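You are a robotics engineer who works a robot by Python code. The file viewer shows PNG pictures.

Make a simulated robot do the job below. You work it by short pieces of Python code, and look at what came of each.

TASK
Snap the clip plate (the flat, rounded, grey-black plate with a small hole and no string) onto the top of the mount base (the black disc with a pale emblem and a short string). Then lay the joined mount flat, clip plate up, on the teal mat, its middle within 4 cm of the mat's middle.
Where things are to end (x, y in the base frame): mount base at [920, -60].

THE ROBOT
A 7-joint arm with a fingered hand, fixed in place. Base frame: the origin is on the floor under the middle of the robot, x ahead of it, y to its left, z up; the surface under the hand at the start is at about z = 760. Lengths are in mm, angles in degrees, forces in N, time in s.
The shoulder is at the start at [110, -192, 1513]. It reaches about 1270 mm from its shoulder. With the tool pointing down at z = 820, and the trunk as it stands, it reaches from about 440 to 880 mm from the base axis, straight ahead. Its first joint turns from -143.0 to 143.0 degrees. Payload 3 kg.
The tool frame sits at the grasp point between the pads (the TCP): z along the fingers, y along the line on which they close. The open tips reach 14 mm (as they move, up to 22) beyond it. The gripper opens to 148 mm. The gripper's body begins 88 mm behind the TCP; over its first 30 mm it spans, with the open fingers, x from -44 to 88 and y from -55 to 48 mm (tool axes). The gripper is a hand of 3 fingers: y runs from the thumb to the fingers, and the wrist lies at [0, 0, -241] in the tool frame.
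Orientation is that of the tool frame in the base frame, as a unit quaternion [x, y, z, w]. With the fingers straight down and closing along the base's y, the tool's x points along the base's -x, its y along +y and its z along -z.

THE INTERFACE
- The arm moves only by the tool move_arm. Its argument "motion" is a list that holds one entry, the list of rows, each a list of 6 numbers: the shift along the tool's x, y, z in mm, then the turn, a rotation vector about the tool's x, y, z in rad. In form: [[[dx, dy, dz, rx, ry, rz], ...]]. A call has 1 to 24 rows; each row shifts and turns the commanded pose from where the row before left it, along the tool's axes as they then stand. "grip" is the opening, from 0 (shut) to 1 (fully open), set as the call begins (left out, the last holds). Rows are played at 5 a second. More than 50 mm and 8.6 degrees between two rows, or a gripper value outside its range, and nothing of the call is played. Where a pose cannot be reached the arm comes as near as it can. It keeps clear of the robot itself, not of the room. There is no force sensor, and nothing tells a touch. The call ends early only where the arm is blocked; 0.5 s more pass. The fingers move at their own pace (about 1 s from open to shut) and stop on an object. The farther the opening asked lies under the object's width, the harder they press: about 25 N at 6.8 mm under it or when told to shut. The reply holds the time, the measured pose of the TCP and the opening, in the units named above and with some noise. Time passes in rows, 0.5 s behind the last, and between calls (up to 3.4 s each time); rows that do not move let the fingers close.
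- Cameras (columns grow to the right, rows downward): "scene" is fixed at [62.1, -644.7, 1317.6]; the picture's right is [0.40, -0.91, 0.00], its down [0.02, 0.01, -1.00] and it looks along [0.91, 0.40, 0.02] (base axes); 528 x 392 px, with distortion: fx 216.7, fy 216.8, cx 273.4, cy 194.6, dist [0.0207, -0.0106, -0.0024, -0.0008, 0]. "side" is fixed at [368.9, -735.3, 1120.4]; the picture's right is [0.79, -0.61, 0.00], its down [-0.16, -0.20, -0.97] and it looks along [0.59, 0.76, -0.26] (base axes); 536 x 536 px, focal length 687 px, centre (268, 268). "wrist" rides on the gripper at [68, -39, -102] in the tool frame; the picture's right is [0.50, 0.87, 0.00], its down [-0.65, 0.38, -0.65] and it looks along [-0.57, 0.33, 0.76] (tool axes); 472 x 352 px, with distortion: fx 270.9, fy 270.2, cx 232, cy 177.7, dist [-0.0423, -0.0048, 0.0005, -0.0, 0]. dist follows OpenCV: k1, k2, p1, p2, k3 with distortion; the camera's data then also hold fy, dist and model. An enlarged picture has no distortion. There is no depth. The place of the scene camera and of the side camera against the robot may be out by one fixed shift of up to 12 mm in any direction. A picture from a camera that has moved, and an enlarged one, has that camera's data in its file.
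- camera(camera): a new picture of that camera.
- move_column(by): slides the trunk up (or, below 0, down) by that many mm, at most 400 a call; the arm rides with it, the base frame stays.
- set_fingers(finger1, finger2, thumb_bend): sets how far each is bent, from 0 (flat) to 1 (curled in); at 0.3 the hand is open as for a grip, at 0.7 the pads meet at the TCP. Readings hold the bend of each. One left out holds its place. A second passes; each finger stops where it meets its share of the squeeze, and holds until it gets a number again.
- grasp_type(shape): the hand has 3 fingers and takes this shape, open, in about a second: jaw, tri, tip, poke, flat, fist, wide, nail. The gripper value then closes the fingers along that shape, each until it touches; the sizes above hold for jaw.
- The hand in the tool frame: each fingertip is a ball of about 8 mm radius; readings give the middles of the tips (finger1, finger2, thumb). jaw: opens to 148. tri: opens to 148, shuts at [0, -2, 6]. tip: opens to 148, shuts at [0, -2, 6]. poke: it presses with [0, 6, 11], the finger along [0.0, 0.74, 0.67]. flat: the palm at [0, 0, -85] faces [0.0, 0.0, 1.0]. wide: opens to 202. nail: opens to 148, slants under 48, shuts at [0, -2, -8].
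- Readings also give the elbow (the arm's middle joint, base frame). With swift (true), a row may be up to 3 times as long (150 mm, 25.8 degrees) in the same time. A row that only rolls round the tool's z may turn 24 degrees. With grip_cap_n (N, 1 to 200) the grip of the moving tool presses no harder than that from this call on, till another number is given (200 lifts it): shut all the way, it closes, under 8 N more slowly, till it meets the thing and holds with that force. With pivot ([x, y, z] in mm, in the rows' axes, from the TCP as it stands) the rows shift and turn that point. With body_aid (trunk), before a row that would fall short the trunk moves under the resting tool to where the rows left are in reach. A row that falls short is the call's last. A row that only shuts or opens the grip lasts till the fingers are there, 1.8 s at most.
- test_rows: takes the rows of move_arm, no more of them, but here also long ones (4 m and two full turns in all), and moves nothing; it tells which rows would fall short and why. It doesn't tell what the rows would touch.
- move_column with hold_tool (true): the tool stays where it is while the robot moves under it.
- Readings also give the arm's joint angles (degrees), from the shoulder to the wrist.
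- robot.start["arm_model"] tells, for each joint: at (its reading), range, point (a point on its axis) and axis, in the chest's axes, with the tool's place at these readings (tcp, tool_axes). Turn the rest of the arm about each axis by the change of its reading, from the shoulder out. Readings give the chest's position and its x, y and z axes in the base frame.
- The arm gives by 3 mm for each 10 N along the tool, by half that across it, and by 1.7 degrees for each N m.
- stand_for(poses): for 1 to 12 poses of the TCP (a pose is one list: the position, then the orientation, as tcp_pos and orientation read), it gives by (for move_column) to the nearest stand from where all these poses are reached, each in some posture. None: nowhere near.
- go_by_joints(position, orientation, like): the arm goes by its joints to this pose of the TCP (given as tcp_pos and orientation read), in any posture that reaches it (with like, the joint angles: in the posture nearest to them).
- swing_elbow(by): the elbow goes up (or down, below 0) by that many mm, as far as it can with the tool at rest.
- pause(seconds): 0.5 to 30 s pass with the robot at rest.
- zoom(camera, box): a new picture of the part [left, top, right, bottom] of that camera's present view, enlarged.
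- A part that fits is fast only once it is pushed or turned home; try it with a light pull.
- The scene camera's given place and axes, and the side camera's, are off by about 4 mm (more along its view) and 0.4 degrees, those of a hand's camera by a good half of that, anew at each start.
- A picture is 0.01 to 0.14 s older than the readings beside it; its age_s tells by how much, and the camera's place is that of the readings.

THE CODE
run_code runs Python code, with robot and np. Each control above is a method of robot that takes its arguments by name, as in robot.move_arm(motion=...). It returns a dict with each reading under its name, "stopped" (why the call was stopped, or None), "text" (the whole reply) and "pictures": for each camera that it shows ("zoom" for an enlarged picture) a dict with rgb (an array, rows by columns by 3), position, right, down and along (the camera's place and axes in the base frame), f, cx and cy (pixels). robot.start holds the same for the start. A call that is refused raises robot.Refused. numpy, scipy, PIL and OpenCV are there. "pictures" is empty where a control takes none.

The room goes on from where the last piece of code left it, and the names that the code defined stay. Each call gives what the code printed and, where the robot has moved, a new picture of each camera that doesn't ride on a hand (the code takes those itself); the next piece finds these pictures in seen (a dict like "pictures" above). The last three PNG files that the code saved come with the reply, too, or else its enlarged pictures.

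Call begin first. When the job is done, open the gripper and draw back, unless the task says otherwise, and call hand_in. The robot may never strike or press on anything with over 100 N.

Request:
begin()

```text
The code runs in /workdir/runs/start0.
t: 0.0
tcp_pos: [776.9, -465.5, 956.8]
orientation: [-0.001, 1.0, 0.001, -0.001]
grip_width: 147.9
shape: jaw
bend: [0.3, 0.3, 0.3]
fingertips: [[71.4, 40.0, 5.3], [-71.6, 40.8, 6.0], [0.4, -82.2, 6.9]]
joint angles: [71.5, 37.6, -36.4, -7.4, 23.1, -23.1, -98.6]
elbow: [551.1, -427.5, 1381.9]
trunk travel left (down, up): [-631.0, 259.0]
chest position: [2.7, -3.7, 1428.3]
chest axes: [[1.0, 0.0002, -0.0018], [-0.0002, 1.0, 0.0024], [0.0018, -0.0024, 1.0]]
at 0 s; pictures: scene, side
```

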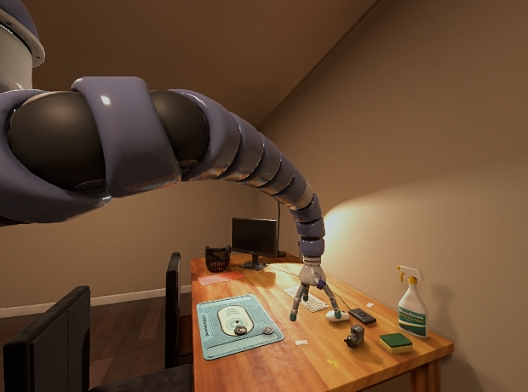

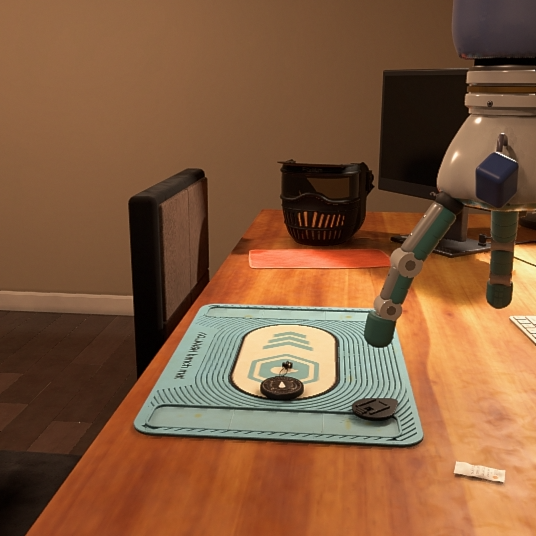

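```python
from PIL import Image
import json
print(robot.start.keys())
print(robot.start['arm_model'])
def save(p,name,scale=1):
    im=Image.fromarray(np.asarray(p['rgb']).astype(np.uint8))
    if scale!=1: im=im.resize((int(im.width*scale),int(im.height*scale)),Image.LANCZOS)
    im.save(name)
z1=robot.zoom(camera='side',box=[240,340,330,430])['pictures']['zoom']
save(z1,'a.png')
z2=robot.zoom(camera='side',box=[330,365,420,455])['pictures']['zoom']
save(z2,'b.png')
w=robot.camera(camera='wrist')['pictures']['wrist']
save(w,'c.png',2)
print({k:v for k,v in z1.items() if k!='rgb'})
print({k:v for k,v in w.items() if k!='rgb'})
```

```text
dict_keys(['stopped', 'text', 't', 'tcp_pos', 'orientation', 'grip_width', 'shape', 'bend', 'fingertips', 'joint angles', 'elbow', 'trunk travel left (down, up)', 'chest position', 'chest axes', 'pictures', 'arm_model'])
{'at': [71.48, 37.56, -36.44, -7.36, 23.15, -23.07, -98.56], 'range': [[-141.0, 141.0], [-24.0, 37.0], [-36.0, 36.0], [-17.0, 37.0], [-164.0, 164.0], [-39.0, 39.0], [-172.0, 172.0]], 'point': [[107.2, -188.4, 85.7], [147.4, -307.7, -82.4], [234.1, -418.1, -26.6], [548.3, -426.0, -46.5], [621.9, -437.1, -74.6], [772.4, -460.3, -226.5], [772.6, -460.5, -286.5]], 'axis': [[0.0018, -0.0024, -1.0], [-2.8446, -0.9529, -0.0029], [0.2484, -0.7359, -1.843], [0.0015, -3.7147, 1.4835], [0.9252, -0.1404, -0.3525], [-0.4464, -2.9666, 0.0099], [0.0023, -0.0037, -1.0]], 'slides': [False, False, False, False, False, False, False], 'tcp': [773.0, -461.2, -467.2], 'tool_axes': [[-1.0, -0.0001, -0.0023], [-0.0001, 1.0, -0.0037], [0.0023, -0.0037, -1.0]]}
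{'position': array([ 368.9, -735.3, 1120.4]), 'right': array([ 0.7892, -0.6141,  0.    ]), 'down': array([-0.1567, -0.2013, -0.9669]), 'along': array([ 0.5938,  0.7631, -0.2551]), 'f': 4089.7, 'cx': 166.8, 'cy': -428.8, 'age_s': 0.032}
{'position': array([ 707.8, -504.7, 1058.9]), 'right': array([-5.001e-01,  8.660e-01,  8.000e-04]), 'down': array([0.6558, 0.3781, 0.6534]), 'along': array([ 0.5656,  0.3273, -0.757 ]), 'f': 270.9, 'cx': 232.0, 'cy': 177.7, 'fy': 270.2, 'dist': array([-0.0423, -0.0048,  0.0005, -0.    ,  0.    ]), 'model': 'radial', 'age_s': 0.025}
at 0 s; pictures: a.png, b.png, c.png
```

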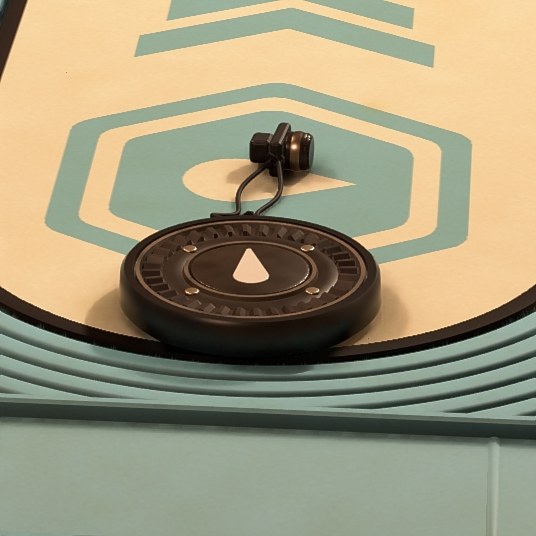

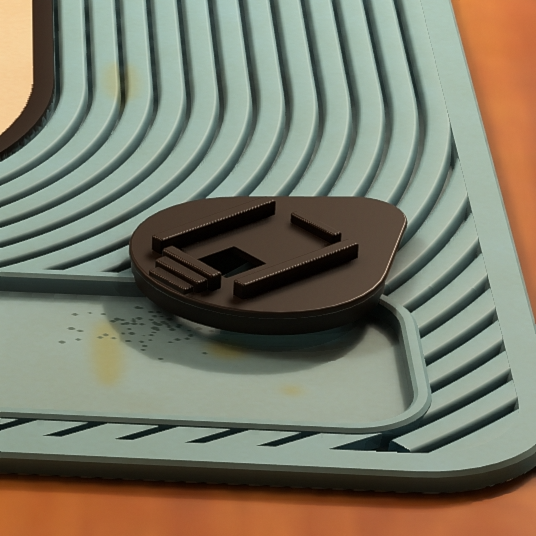

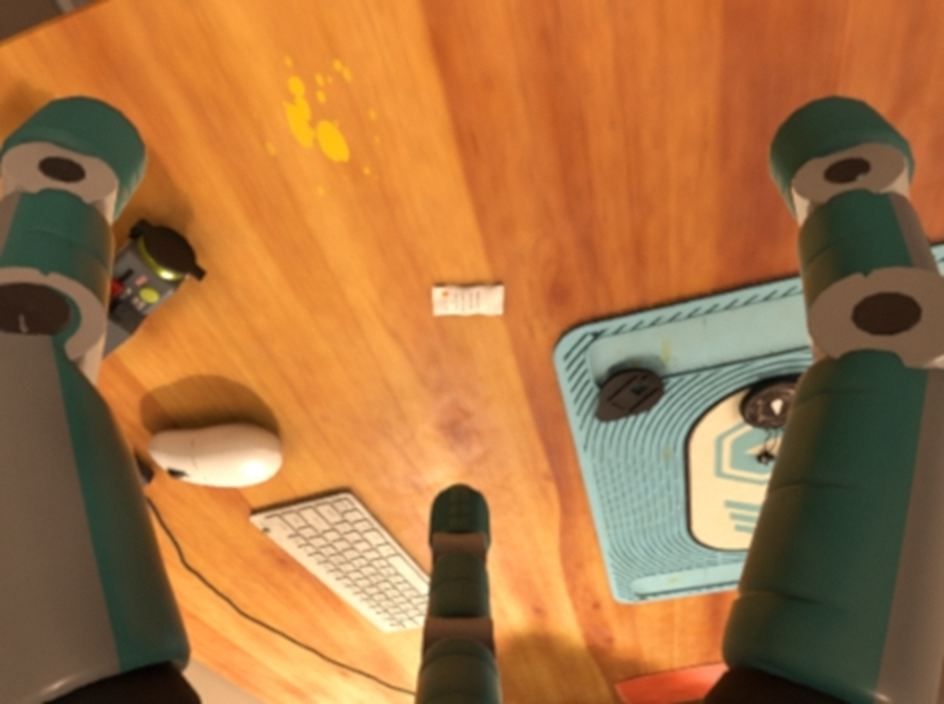

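```python
from scipy.spatial.transform import Rotation as Rot
import cv2
def ray(p,u,v):
    if 'dist' in p and p['dist'] is not None:
        K=np.array([[p['f'],0,p['cx']],[0,p.get('fy',p['f']),p['cy']],[0,0,1]])
        x,y=cv2.undistortPoints(np.array([[[u,v]]],float),K,np.array(p['dist'],float))[0,0]
    else:
        x=(u-p['cx'])/p['f'];y=(v-p['cy'])/p.get('fy',p['f'])
    d=np.array(p['along'])+x*np.array(p['right'])+y*np.array(p['down'])
    return np.array(p['position'],float),d/np.linalg.norm(d)
def onz(p,u,v,z):
    o,d=ray(p,u,v); return o+d*(z-o[2])/d[2]
def proj(p,X):
    X=np.atleast_2d(np.array(X,float))-np.array(p['position'])
    c=np.stack([X@np.array(p['right']),X@np.array(p['down']),X@np.array(p['along'])],1)
    K=np.array([[p['f'],0,p['cx']],[0,p.get('fy',p['f']),p['cy']],[0,0,1]])
    dist=np.array(p['dist'],float) if 'dist' in p else np.zeros(5)
    return cv2.projectPoints(c,np.zeros(3),np.zeros(3),K,dist)[0][:,0]
def tri(obs):
    A=np.zeros((3,3));b=np.zeros(3)
    for p,u,v in obs:
        o,d=ray(p,u,v);M=np.eye(3)-np.outer(d,d);A+=M;b+=M@o
    X=np.linalg.solve(A,b)
    res=[np.linalg.norm(np.cross(X-ray(p,u,v)[0],ray(p,u,v)[1])) for p,u,v in obs]
    return X,res
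side0=robot.start['pictures']['side']; scene0=robot.start['pictures']['scene']; w0=w
print(tri([(z1,250,265),(w0,777/2,406/2)]))
print(tri([(z2,230,262),(w0,642/2,391/2)]))
for uv in [(133,430),(425,445),(390,310),(203,305)]: print(onz(side0,*uv,763))
print(onz(z1,250,265,775),onz(z2,230,262,775))
for pos in [[920,-60,780],[894,-255,775],[845,-150,775]]:
    print(robot.stand_for(poses=[pos+[0,1,0,0]])['text'])
print(robot.stand_for(poses=[[920,-60,775,0,1,0,0],[894,-255,775,0,1,0,0],[845,-150,775,0,1,0,0],[920,-60,900,0,1,0,0]])['text'])
```

```text
(array([ 841.93091681, -154.64887933,  780.32775056]), [np.float64(0.3671168608361829), np.float64(0.3671168608361617)])
(array([ 884.5627319 , -252.56500814,  775.18052148]), [np.float64(1.3981634618998662), np.float64(1.398163461900105)])
[ 666.00368536 -116.70311856  763.        ]
[ 888.95578884 -330.78051515  763.        ]
[1192.83038191   -5.4743313   763.        ]
[963.00647595 207.51536195 763.        ]
[ 849.56683364 -144.87682057  775.        ] [ 884.57758808 -254.23742965  775.        ]
by: -400.0
by: -300.0
by: -200.0
by: -300.0
at 0 s; pictures: scene, side
```

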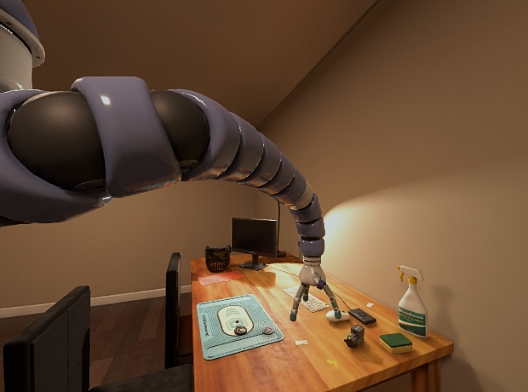

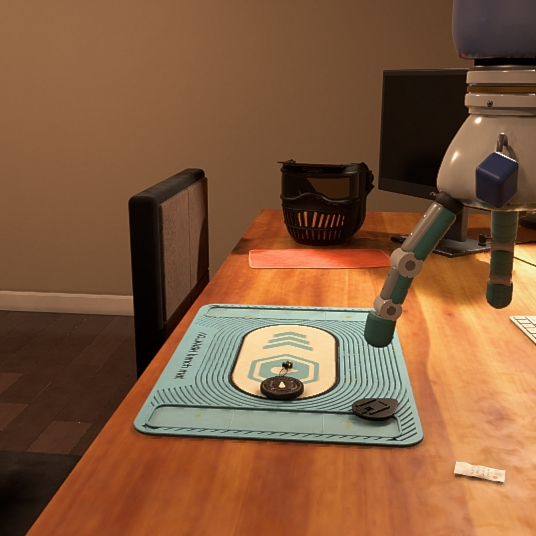

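```python
r=robot.move_column(by=-200,hold_tool=True)
print(r['text'])
```

```text
t: 0.8
tcp_pos: [776.7, -466.4, 956.5]
orientation: [-0.001, 1.0, 0.001, -0.002]
grip_width: 147.9
shape: jaw
bend: [0.3, 0.3, 0.3]
fingertips: [[71.4, 40.0, 5.3], [-71.6, 40.8, 6.0], [0.4, -82.2, 6.9]]
joint angles: [72.0, 37.6, -36.5, -7.0, 23.0, -23.5, -98.3]
elbow: [547.2, -433.9, 1376.7]
out of reach, approached as far as the arm can: row 1
trunk travel left (down, up): [-623.0, 267.0]
chest position: [3.3, -4.3, 1421.5]
chest axes: [[1.0, 0.0, -0.0018], [0.0, 1.0, 0.0025], [0.0018, -0.0025, 1.0]]
at 1 s; pictures: scene, side
```

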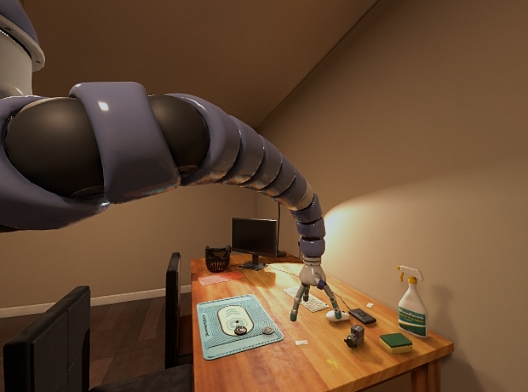

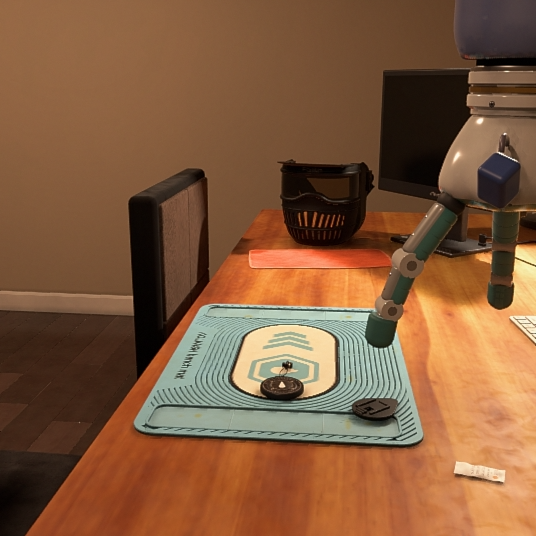

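```python
cur=r
def Rof(r): return Rot.from_quat(r['orientation'])
def Rdown(yaw=0):
    # tool y along base y turned by yaw
    return Rot.from_euler('z',yaw,degrees=True)*Rot.from_quat([0,1,0,0])
def rows_between(p0,R0,p1,R1,step=30,astep=6,nmin=1):
    p0=np.array(p0,float);p1=np.array(p1,float)
    rv=(R0.inv()*R1).as_rotvec()
    n=int(max(nmin,np.ceil(np.linalg.norm(p1-p0)/step),np.ceil(np.degrees(np.linalg.norm(rv))/astep)))
    rows=[];R=R0
    for i in range(n):
        d=R.inv().apply((p1-p0)/n)
        rows.append([float(x) for x in list(d)+list(rv/n)])
        R=R*Rot.from_rotvec(rv/n)
    return rows
for tgt in [[850,-300,956],[860,-230,900],[885,-253,850],[885,-253,780]]:
    rows=rows_between(cur['tcp_pos'],Rof(cur),tgt,Rdown(0),step=45)
    print(tgt,robot.test_rows(motion=[rows])['text'])
for xy in [(885,-253),(843,-153),(920,-60)]:
    for z in [775,850,950]:
        print(xy,z,robot.stand_for(poses=[[*xy,z,0,1,0,0]])['text'])
```

```text
[850, -300, 956] every row is in reach
fingertips at the last pose, as now bent (base frame): [[779.0, -258.0, 951.0], [921.0, -258.0, 951.0], [850.0, -381.0, 951.0]]
[860, -230, 900] every row is in reach
fingertips at the last pose, as now bent (base frame): [[789.0, -188.0, 895.0], [931.0, -188.0, 895.0], [860.0, -311.0, 895.0]]
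[885, -253, 850] every row is in reach
fingertips at the last pose, as now bent (base frame): [[814.0, -211.0, 845.0], [956.0, -211.0, 845.0], [885.0, -334.0, 845.0]]
[885, -253, 780] every row is in reach
fingertips at the last pose, as now bent (base frame): [[814.0, -211.0, 775.0], [956.0, -211.0, 774.0], [885.0, -334.0, 775.0]]
(885, -253) 775 by: -300.0
(885, -253) 850 by: -200.0
(885, -253) 950 by: -100.0
(843, -153) 775 by: -200.0
(843, -153) 850 by: -100.0
(843, -153) 950 by: 0.0
(920, -60) 775 by: -400.0
(920, -60) 850 by: -300.0
(920, -60) 950 by: -200.0
at 1 s; pictures: scene, side
```

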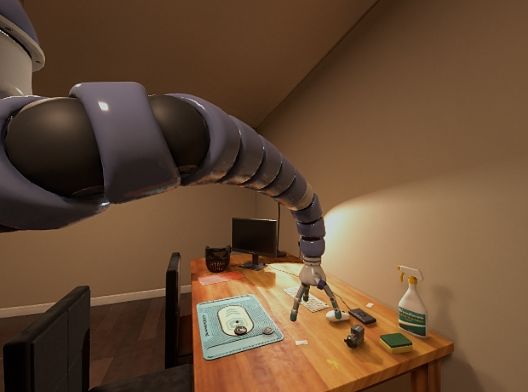

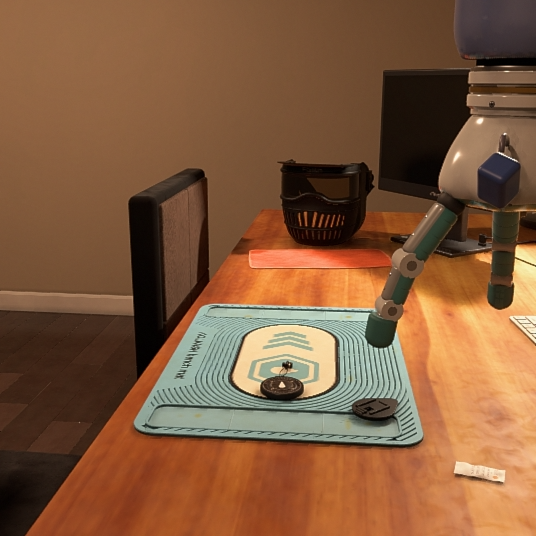

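```python
def show(r):
    print('t',r['t'],'pos',r['tcp_pos'],'rv_err',np.round(np.degrees((Rof(r)*Rdown(0).inv()).as_rotvec()),1),'w',r['grip_width'],'J',r['joint angles'],'stopped',r['stopped'],'chest',r['chest position'])
    for l in r['text'].split('\n'):
        if 'reach' in l or 'block' in l or 'short' in l: print('  !!',l)
def goto(p,R,step=30,astep=6,nmin=1,**kw):
    global cur
    rows=rows_between(cur['tcp_pos'],Rof(cur),p,R,step,astep,nmin)
    for i in range(0,len(rows),24):
        cur=robot.move_arm(motion=[rows[i:i+24]],**kw)
        if cur['stopped']: break
    show(cur);return cur
goto([850,-260,900],Rdown(0))
w1=robot.camera(camera='wrist')['pictures']['wrist']; save(w1,'a.png',2)
cur=robot.move_column(by=-150,hold_tool=True); show(cur)
```

```text
t 3.5 pos [851.1, -258.4, 899.6] rv_err [0.1 0.1 0.1] w 147.9 J [48.4, 32.2, -30.3, -5.4, 6.2, -24.0, -79.9] stopped None chest [3.3, -2.8, 1424.4]
t 6.5 pos [850.9, -258.0, 899.9] rv_err [0.1 0.1 0.1] w 147.9 J [57.1, 35.1, -34.9, -0.6, 14.5, -31.0, -77.3] stopped None chest [1.8, -3.0, 1268.5]
at 6 s; pictures: scene, side, a.png
```

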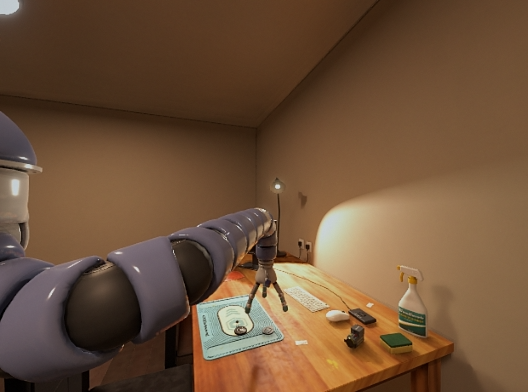

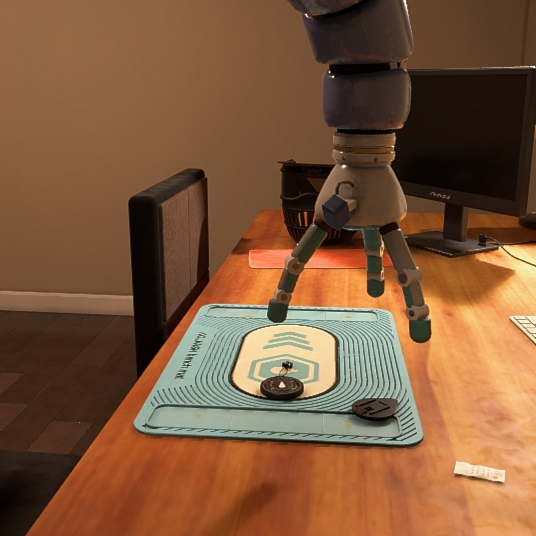

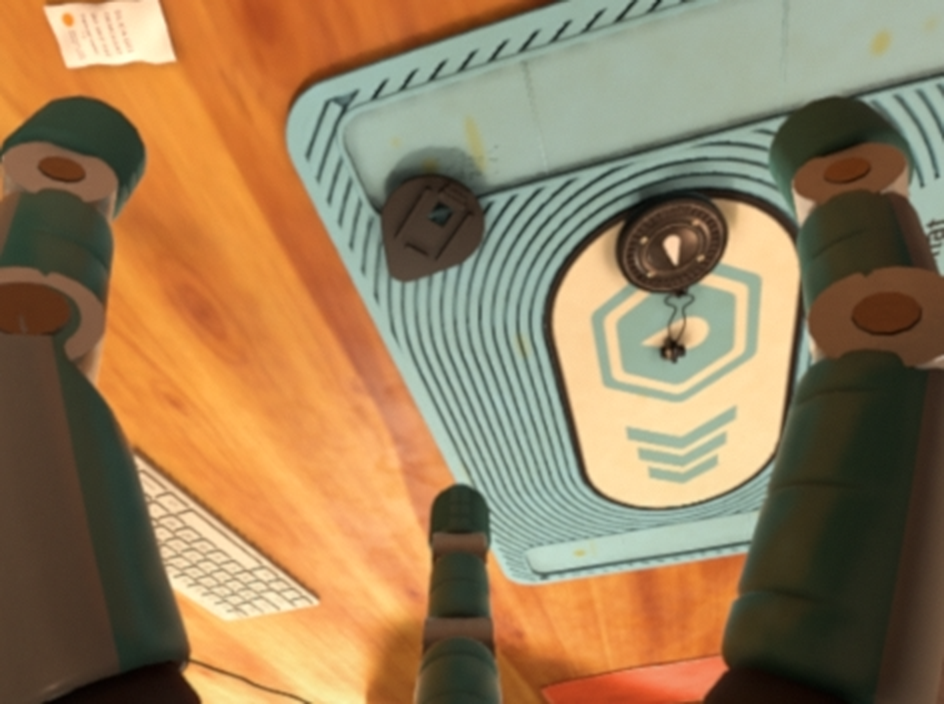

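```python
def wz(X,half=35,name=None,cam='wrist'):
    p=robot.camera(camera=cam)['pictures'][cam]
    u,v=proj(p,X)[0]
    H,W=p['rgb'].shape[:2]
    hw=half; hh=half*H/W
    u=min(max(u,hw),W-hw); v=min(max(v,hh),H-hh)
    z=robot.zoom(camera=cam,box=[int(round(u-hw)),int(round(v-hh)),int(round(u+hw)),int(round(v+hh))])['pictures']['zoom']
    if name: save(z,name,2)
    return z
clip=np.array([885,-253,775.]); base=np.array([843,-153,779.])
zc1=wz(clip,42,'a.png'); zb1=wz(base,52,'b.png')
print(zc1['rgb'].shape,{k:v for k,v in zc1.items() if k!='rgb'})
```

```text
(351, 472, 3) {'position': array([ 783.8, -297.7, 1001.6]), 'right': array([-0.4998,  0.8661,  0.0032]), 'down': array([0.6563, 0.3764, 0.6539]), 'along': array([ 0.5652,  0.3289, -0.7565]), 'f': 1507.2, 'cx': 314.6, 'cy': 578.1, 'age_s': 0.05}
at 6 s; pictures: a.png, b.png
```

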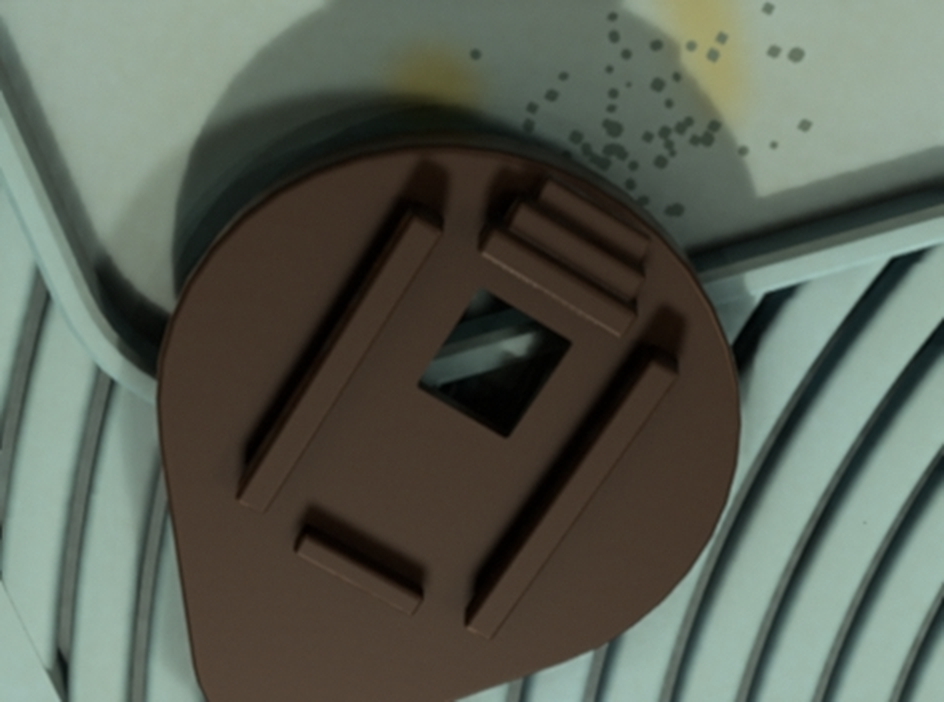

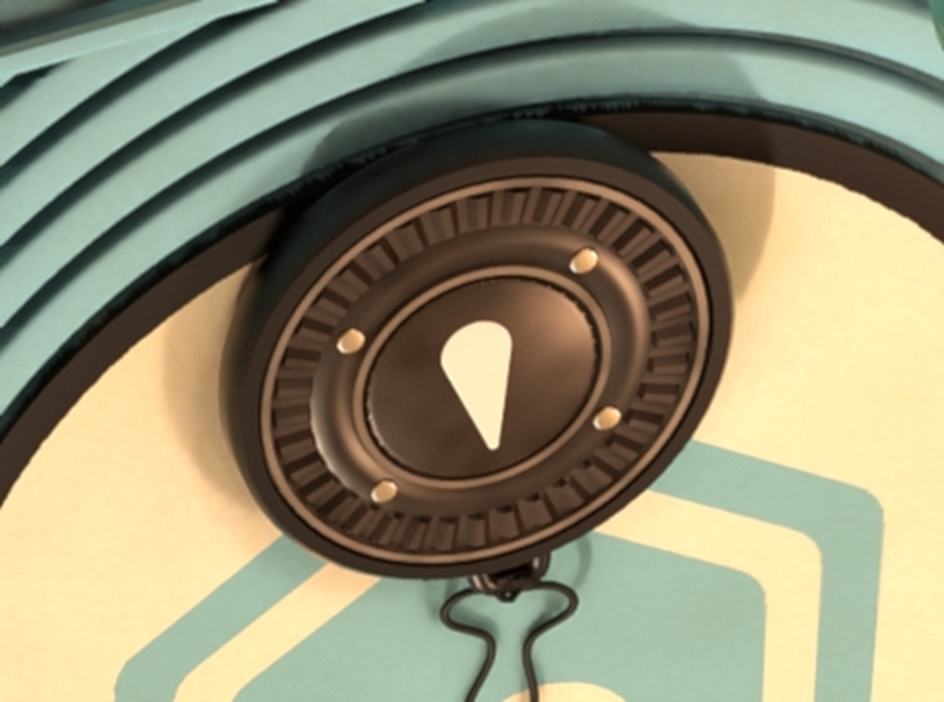

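```python
clipv={}
def rollto(p,yaw,**kw):
    # yaw is tracked unwrapped
    global curyaw
    n=int(max(1,np.ceil(abs(yaw-curyaw)/100)))
    p0=np.array(cur['tcp_pos']);y0=curyaw
    for i in range(1,n+1):
        goto(p0+(np.array(p)-p0)*i/n,Rdown(y0+(yaw-y0)*i/n),astep=8,**kw)
    curyaw=yaw
curyaw=0
for yaw,nm in [(0,'a.png'),(-90,'b.png'),(-180,'c.png')]:
    rollto([885,-253,850],yaw)
    robot.pause(seconds=0.5)
    clipv[yaw]=wz(clip,75,nm)
```

```text
t 7.7 pos [885.6, -253.6, 847.8] rv_err [0.2 0.2 0.1] w 147.9 J [46.6, 33.4, -28.6, -1.0, 8.7, -30.5, -79.6] stopped None chest [2.4, -1.0, 1243.4]
t 11.1 pos [885.8, -253.1, 850.5] rv_err [ -0.1  -0.3 -90.6] w 147.9 J [40.4, 37.9, -26.4, -7.0, 18.9, -25.8, 6.3] stopped None chest [2.6, -0.9, 1243.3]
t 14.5 pos [884.8, -253.0, 849.9] rv_err [   0.     0.2 -179.4] w 147.9 J [40.7, 37.9, -26.6, -6.9, 19.2, -26.0, 95.2] stopped None chest [3.1, -1.4, 1244.0]
at 15 s; pictures: scene, side, a.png, b.png, c.png
```

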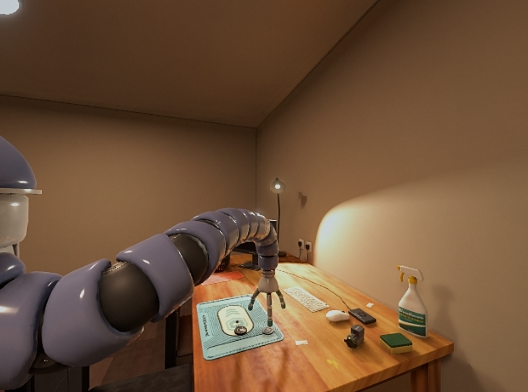

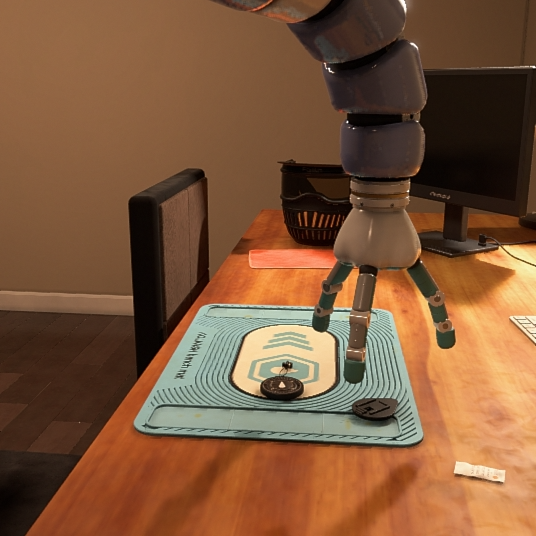

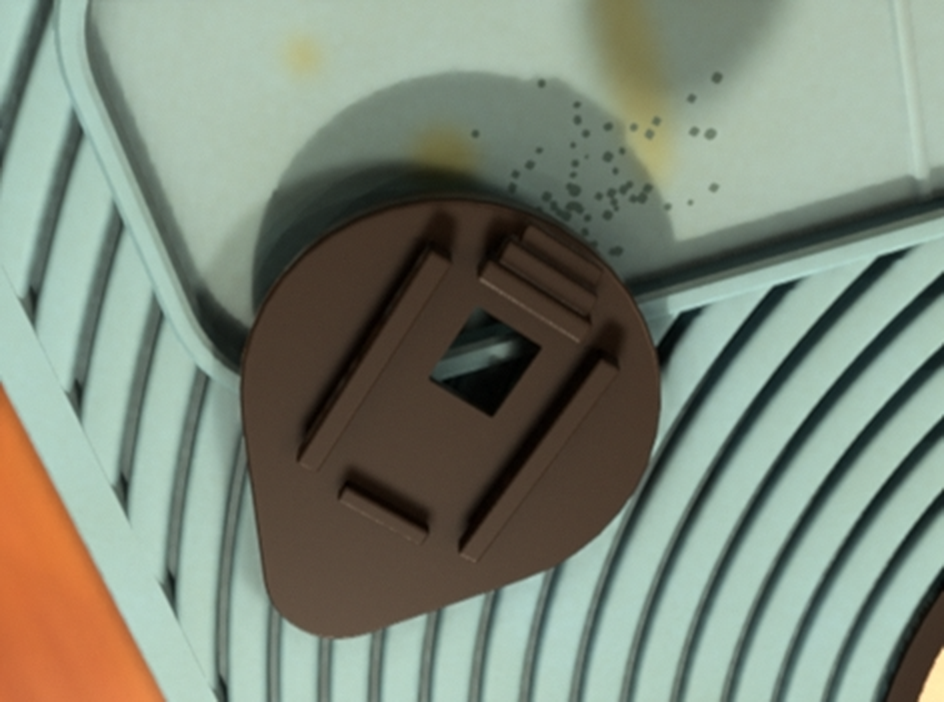

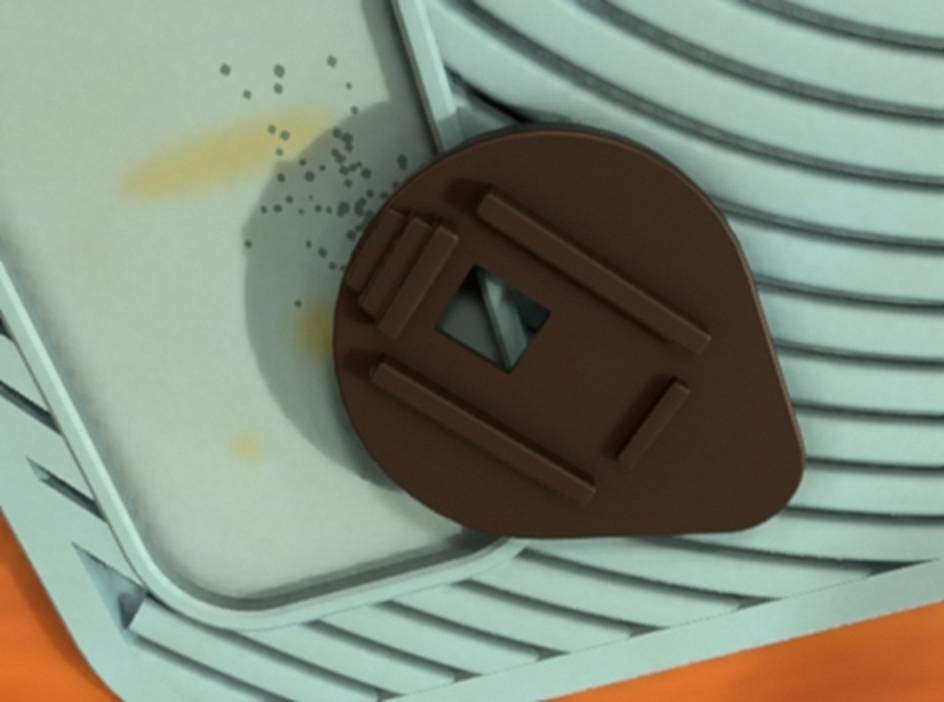

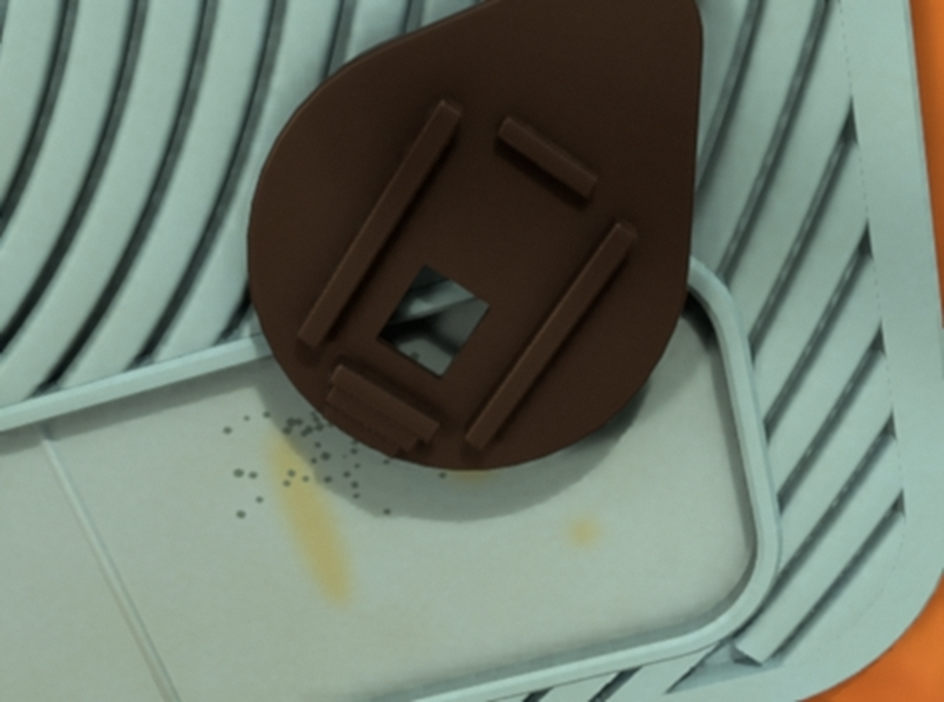

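```python
def h(u): return (u+0.5)/2-0.5
obs={'A':[(0,480,306),(-90,436,326),(-180,440,378)],'B':[(0,541,343),(-90,477,265),(-180,379,338)],
'C':[(0,492,417),(-90,552,313),(-180,427,264)],'D':[(0,429,378),(-90,510,374),(-180,490,303)],
'm1':[(0,717,77),(-90,225,69),(-180,241,514)],'m2':[(0,541,83),(-90,248,244),(-180,387,511)],'m3':[(0,475,133),(-90,298,303),(-180,442,475)],'m4':[(0,714,187),(-90,332,61),(-180,227,430)]}
for k,o in obs.items():
    X,res=tri([(clipv[y],h(u),h(v)) for y,u,v in o]); print(k,X.round(1),np.round(res,2))
basev={}
for yaw,nm in [(-180,'c.png'),(-90,'b.png'),(0,'a.png')]:
    rollto([845,-150,855],yaw)
    robot.pause(seconds=0.5)
    basev[yaw]=wz(base,80,nm)
```

```text
A [ 880.2 -253.3  771.5] [1.2  0.11 1.3 ]
B [ 880.8 -245.1  771.1] [1.21 0.22 1.38]
C [ 890.9 -245.6  771.5] [1.22 0.13 1.32]
D [ 890.5 -254.1  771.2] [1.23 0.31 1.49]
m1 [ 848.8 -242.5  764. ] [1.42 0.25 1.46]
m2 [ 858.6 -258.2  764.1] [1.39 0.23 1.48]
m3 [ 866.4 -261.7  764. ] [1.4  0.17 1.46]
m4 [ 858.3 -236.1  764. ] [1.43 0.24 1.53]
t 16.6 pos [845.2, -148.8, 856.0] rv_err [   0.4    0.  -180. ] w 147.9 J [50.0, 36.8, -36.4, -2.4, 19.3, -28.8, 110.7] stopped None chest [1.6, -2.1, 1240.2]
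t 20.0 pos [845.6, -149.6, 854.9] rv_err [ -0.1  -0.1 -90.3] w 147.9 J [49.4, 37.4, -36.1, -2.7, 21.0, -28.9, 20.4] stopped None chest [2.4, -1.5, 1232.5]
t 23.8 pos [844.6, -152.9, 855.9] rv_err [ 0.   0.3 -0.2] w 147.9 J [49.5, 37.5, -36.1, -2.8, 21.3, -28.8, -69.8] stopped None chest [3.6, -2.1, 1233.1]
at 24 s; pictures: scene, side, c.png, b.png, a.png
```

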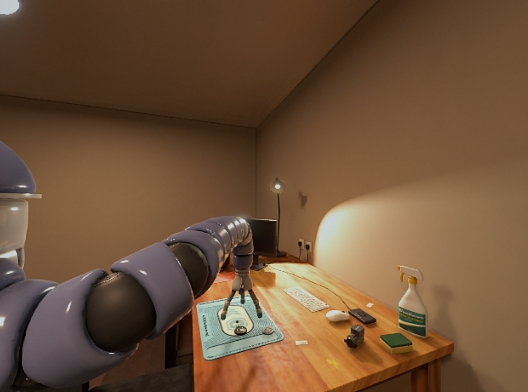

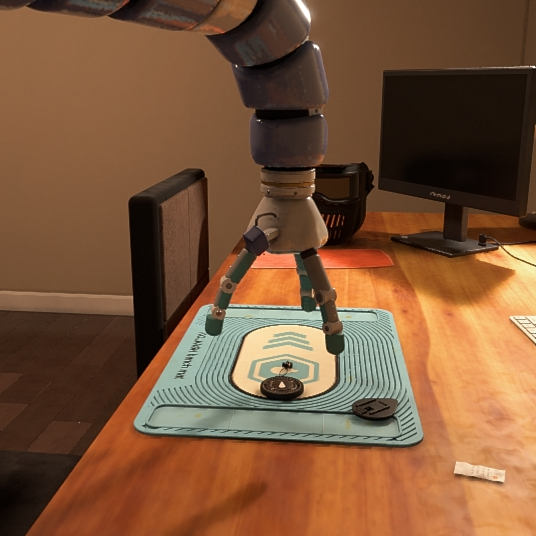

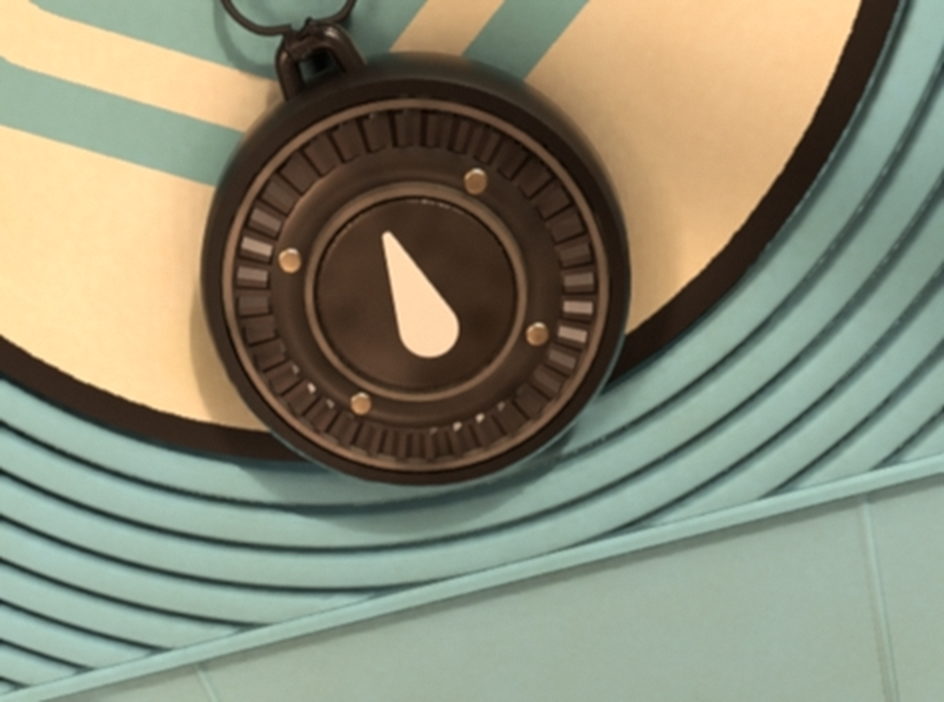

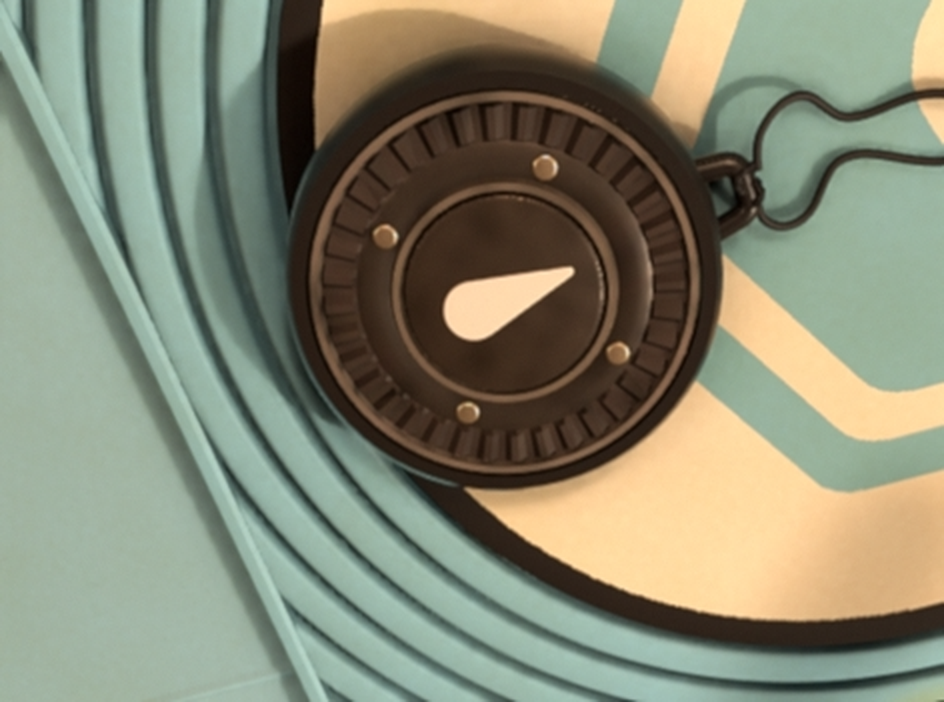

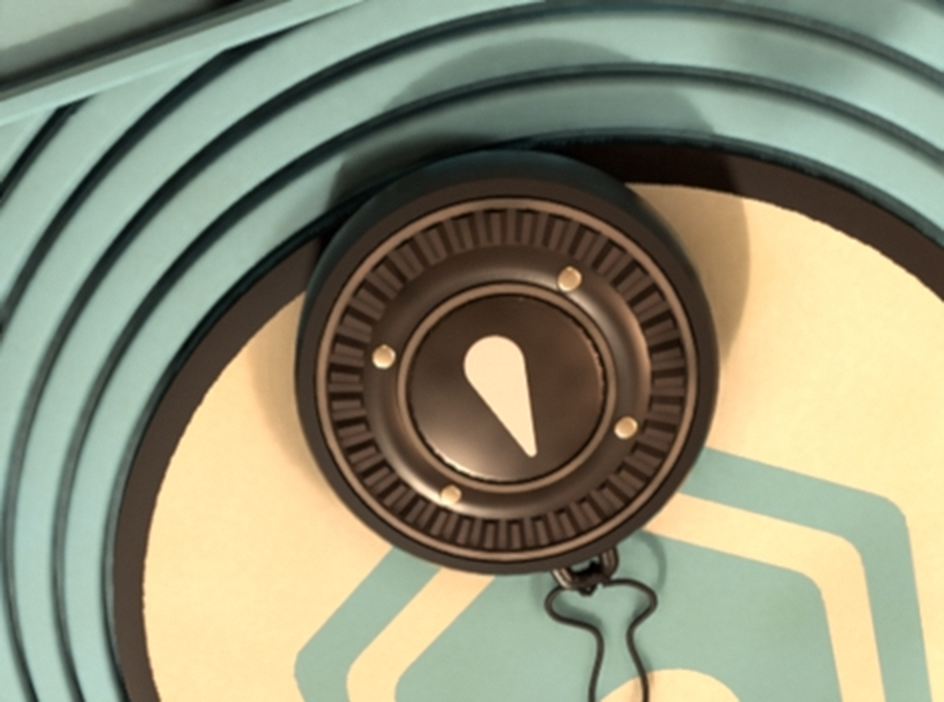

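```python
from scipy.optimize import least_squares
OBS=[]
for k,o in obs.items():
    for y,u,v in o: OBS.append((k,clipv[y],h(u),h(v)))
ob2={'P':[(0,570,278),(-90,385,236),(-180,361,402)],'Q':[(0,626,427),(-90,545,167),(-180,290,260)],'R':[(0,450,494),(-90,618,352),(-180,476,180)],'S':[(0,383,356),(-90,468,411),(-180,537,333)],'T':[(0,533,457),(-90,574,270),(-180,386,232)]}
for k,o in ob2.items():
    for y,u,v in o: OBS.append((k,basev[y],h(u),h(v)))
for k,u,v in [('A',483,288),('B',572,343),('C',508,438),('D',417,384),('m1',768,8),('m3',475,55),('m4',805,125)]: OBS.append((k,zc1,h(u),h(v)))
OBS=[o for o in OBS if not (o[1] is zc1 and o[0]=='m1')]
for k,u,v in [('P',584,260),('Q',607,417),('R',384,490),('S',351,341),('T',494,450)]: OBS.append((k,zb1,h(u),h(v)))
def corr(p,e):
    q=dict(p);M=np.stack([p['right'],p['down'],p['along']],1)
    M=Rot.from_matrix(M).as_matrix()
    q['position']=np.array(p['position'])+M@e[:3]
    M2=M@Rot.from_rotvec(np.radians(e[3:6])).as_matrix()
    q['right'],q['down'],q['along']=M2.T
    return q
def bundle(OBS):
    names=sorted({o[0] for o in OBS}); pics=[]
    for o in OBS:
        if not any(o[1] is p for p in pics): pics.append(o[1])
    pi=[[i for i,p in enumerate(pics) if p is o[1]][0] for o in OBS]
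    X0=np.concatenate([tri([(o[1],o[2],o[3]) for o in OBS if o[0]==n])[0] for n in names])
    def f(x):
        e=x[:6];pe=x[6:6+6*len(pics)].reshape(-1,6);X=x[6+6*len(pics):].reshape(-1,3)
        ps=[corr(p,e+pe[i]) for i,p in enumerate(pics)]
        r=[(proj(ps[pi[j]],X[names.index(o[0])])[0]-[o[2],o[3]])/0.7 for j,o in enumerate(OBS)]
        return np.concatenate(r+[e/[2,2,2,.25,.25,.25],(pe/[.3,.3,.3,.08,.08,.08]).ravel()])
    s=least_squares(f,np.concatenate([np.zeros(6+6*len(pics)),X0]))
    x=s.x;C=np.linalg.inv(s.jac.T@s.jac);sd=np.sqrt(np.diag(C))
    print('e',x[:6].round(2),sd[:6].round(2),'cost',s.cost)
    X=x[6+6*len(pics):].reshape(-1,3);S=sd[6+6*len(pics):].reshape(-1,3)
    for n,a,b in zip(names,X,S): print(n,a.round(1),b.round(1))
    return x[:6],dict(zip(names,X))
E,PT=bundle(OBS)
def ortho(p,c,z,half=45,s=10):
    n=int(2*half*s);g=(np.arange(n)+0.5)/s-half
    xx,yy=np.meshgrid(c[0]+g,c[1]-g)
    uv=proj(p,np.stack([xx.ravel(),yy.ravel(),np.full(n*n,z)],1)).reshape(n,n,2).astype(np.float32)
    im=cv2.remap(np.asarray(p['rgb']).astype(np.uint8),uv[...,0],uv[...,1],cv2.INTER_CUBIC)
    im=(255*(im/255.)**0.7).astype(np.uint8)
    for k in range(int(np.ceil((c[0]-half)/10)),int((c[0]+half)/10)+1):
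        u=int((k*10-c[0]+half)*s);cv2.line(im,(u,0),(u,8),(255,0,0),1);cv2.putText(im,str(k*10),(u-12,20),0,0.35,(255,0,0))
    for k in range(int(np.ceil((c[1]-half)/10)),int(np.floor((c[1]+half)/10))+1):
        v=int((c[1]+half-k*10)*s);cv2.line(im,(0,v),(8,v),(255,0,0),1);cv2.putText(im,str(k*10),(10,v+4),0,0.35,(255,0,0))
    return im
zc=np.mean([PT[k][2] for k in 'ABCD']); zb=np.mean([PT[k][2] for k in 'PQRS'])
Image.fromarray(np.hstack([ortho(corr(clipv[y],E),(895,-250),zc,45,6) for y in (0,-90,-180)])).save('a.png')
Image.fromarray(np.hstack([ortho(corr(basev[y],E),(846,-150),zb,45,6) for y in (0,-90,-180)])).save('b.png')
```

```text
e [ 0.42 -0.4  -0.36 -0.05  0.16  0.22] [0.64 1.43 1.6  0.19 0.18 0.19] cost 14.490956309142438
A [ 880.6 -253.1  770.6] [0.2 0.2 2.5]
B [ 881.2 -244.7  770.5] [0.2 0.2 2.5]
C [ 891.3 -245.2  770.8] [0.3 0.2 2.5]
D [ 891.  -253.9  770.2] [0.3 0.2 2.5]
P [ 829.3 -146.   774.3] [0.3 0.3 2.4]
Q [ 841.6 -129.9  774.4] [0.3 0.3 2.4]
R [ 860.8 -144.6  774.2] [0.3 0.3 2.4]
S [ 848.5 -160.7  774.3] [0.3 0.3 2.4]
T [ 850.6 -138.2  775.2] [0.3 0.3 2.4]
m1 [ 849.1 -242.1  763.1] [0.3 0.3 2.6]
m2 [ 858.9 -257.9  763.1] [0.3 0.3 2.6]
m3 [ 866.8 -261.5  763.1] [0.3 0.3 2.6]
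m4 [ 858.7 -235.7  763.1] [0.3 0.3 2.6]
at 24 s; pictures: a.png, b.png
```

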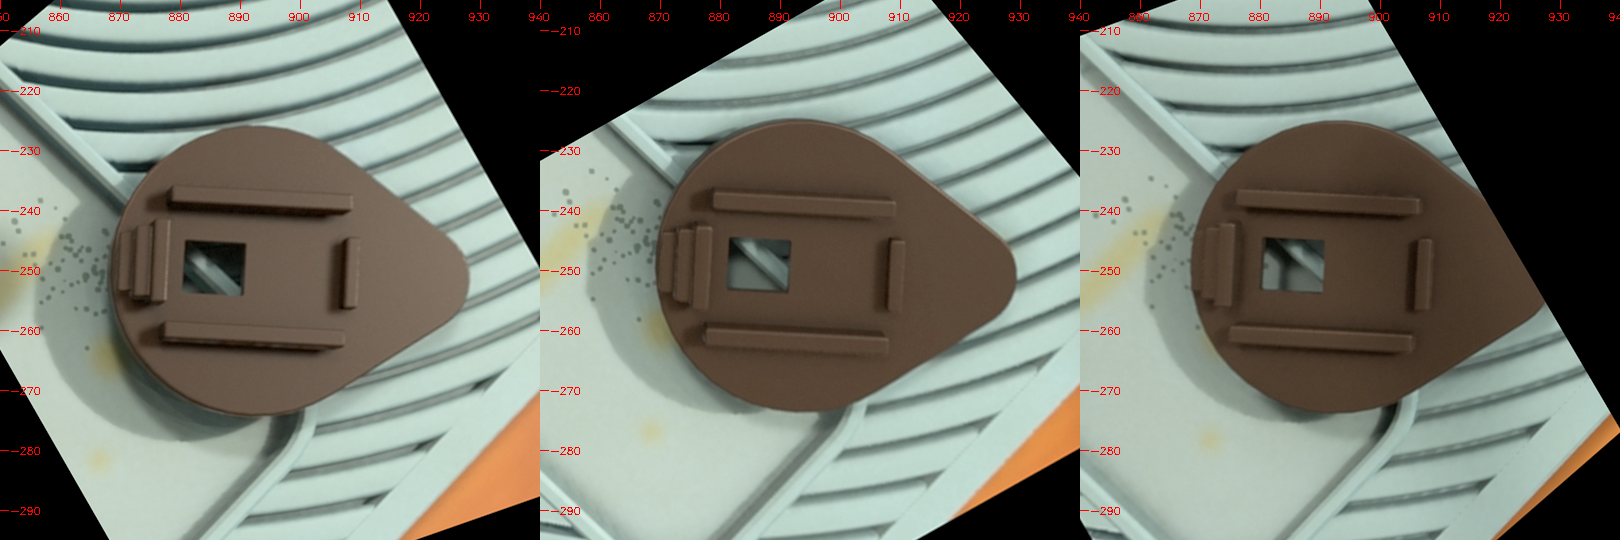

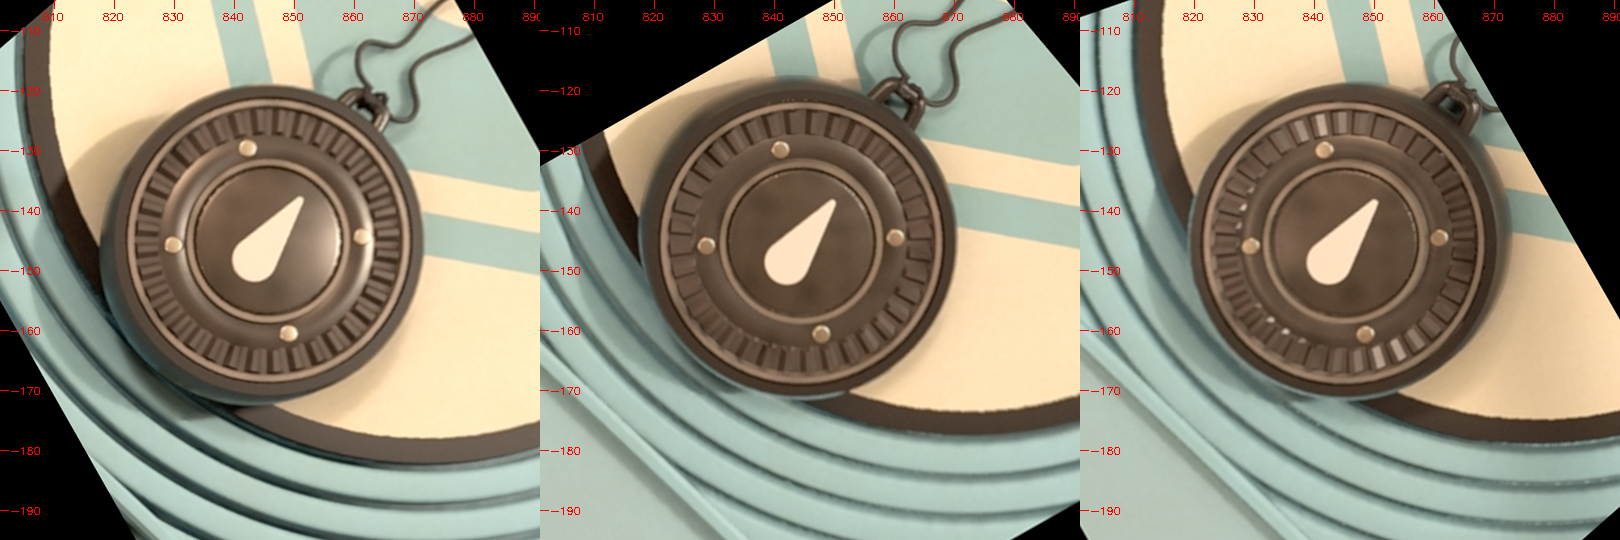

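```python
rollto([880,-230,860],-92.5)
cur=robot.grasp_type(shape='nail'); print(cur['text'])
Z=[[[0,0,0,0,0,0]]]
ims=[]
for g in [0.42,0.33,0.25,0.17]:
    cur=robot.move_arm(motion=Z,grip=g); print(g,cur['grip_width'],cur['fingertips'],cur['bend'])
    z=wz(np.array(cur['tcp_pos'])+[0,0,10],55,None,'side'); ims.append(z['rgb'])
Image.fromarray(np.vstack([np.hstack(ims[:2]),np.hstack(ims[2:])]).astype(np.uint8)).save('a.png')
w=robot.camera(camera='wrist')['pictures']['wrist']; save(w,'b.png',2)
im=(255*(np.asarray(z2['rgb'])/255.)**0.5).astype(np.uint8)[170:380,100:440]
Image.fromarray(im).resize((340*3,210*3),Image.LANCZOS).save('c.png')
```

```text
t 27.2 pos [879.6, -230.1, 860.1] rv_err [  0.1  -0.5 -92.3] w 147.9 J [43.2, 37.9, -29.1, -5.8, 20.0, -26.7, 11.6] stopped None chest [2.6, -2.3, 1243.4]
t: 28.1
tcp_pos: [880.9, -229.1, 859.1]
orientation: [0.72, 0.694, 0.0, 0.004]
grip_width: 147.9
shape: nail
bend: [0.3, 0.3, 0.3]
fingertips: [[71.4, 40.0, 5.3], [-71.6, 40.8, 6.0], [0.4, -82.2, 6.9]]
joint angles: [44.2, 37.2, -29.5, -5.0, 18.2, -27.2, 12.5]
elbow: [630.9, -269.7, 1239.8]
trunk travel left (down, up): [-447.0, 443.0]
chest position: [2.8, -1.4, 1247.2]
chest axes: [[1.0, 0.0, -0.0022], [0.0, 1.0, 0.0017], [0.0022, -0.0017, 1.0]]
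0.42 60.8 [[31.8, 19.0, 0.6], [-32.1, 20.1, -0.5], [0.0, -37.8, 0.2]] [0.56, 0.56, 0.47]
0.33 49.2 [[28.5, 15.7, -6.8], [-27.9, 15.6, -8.3], [0.1, -32.0, -7.1]] [0.61, 0.61, 0.5]
0.25 37.1 [[22.3, 12.8, -8.7], [-22.7, 13.6, -8.6], [0.5, -24.4, -8.3]] [0.66, 0.65, 0.54]
0.17 23.1 [[14.9, 8.6, -9.0], [-15.3, 9.8, -8.9], [-0.2, -19.6, -9.1]] [0.71, 0.71, 0.56]
at 34 s; pictures: scene, side, a.png, b.png, c.png
```

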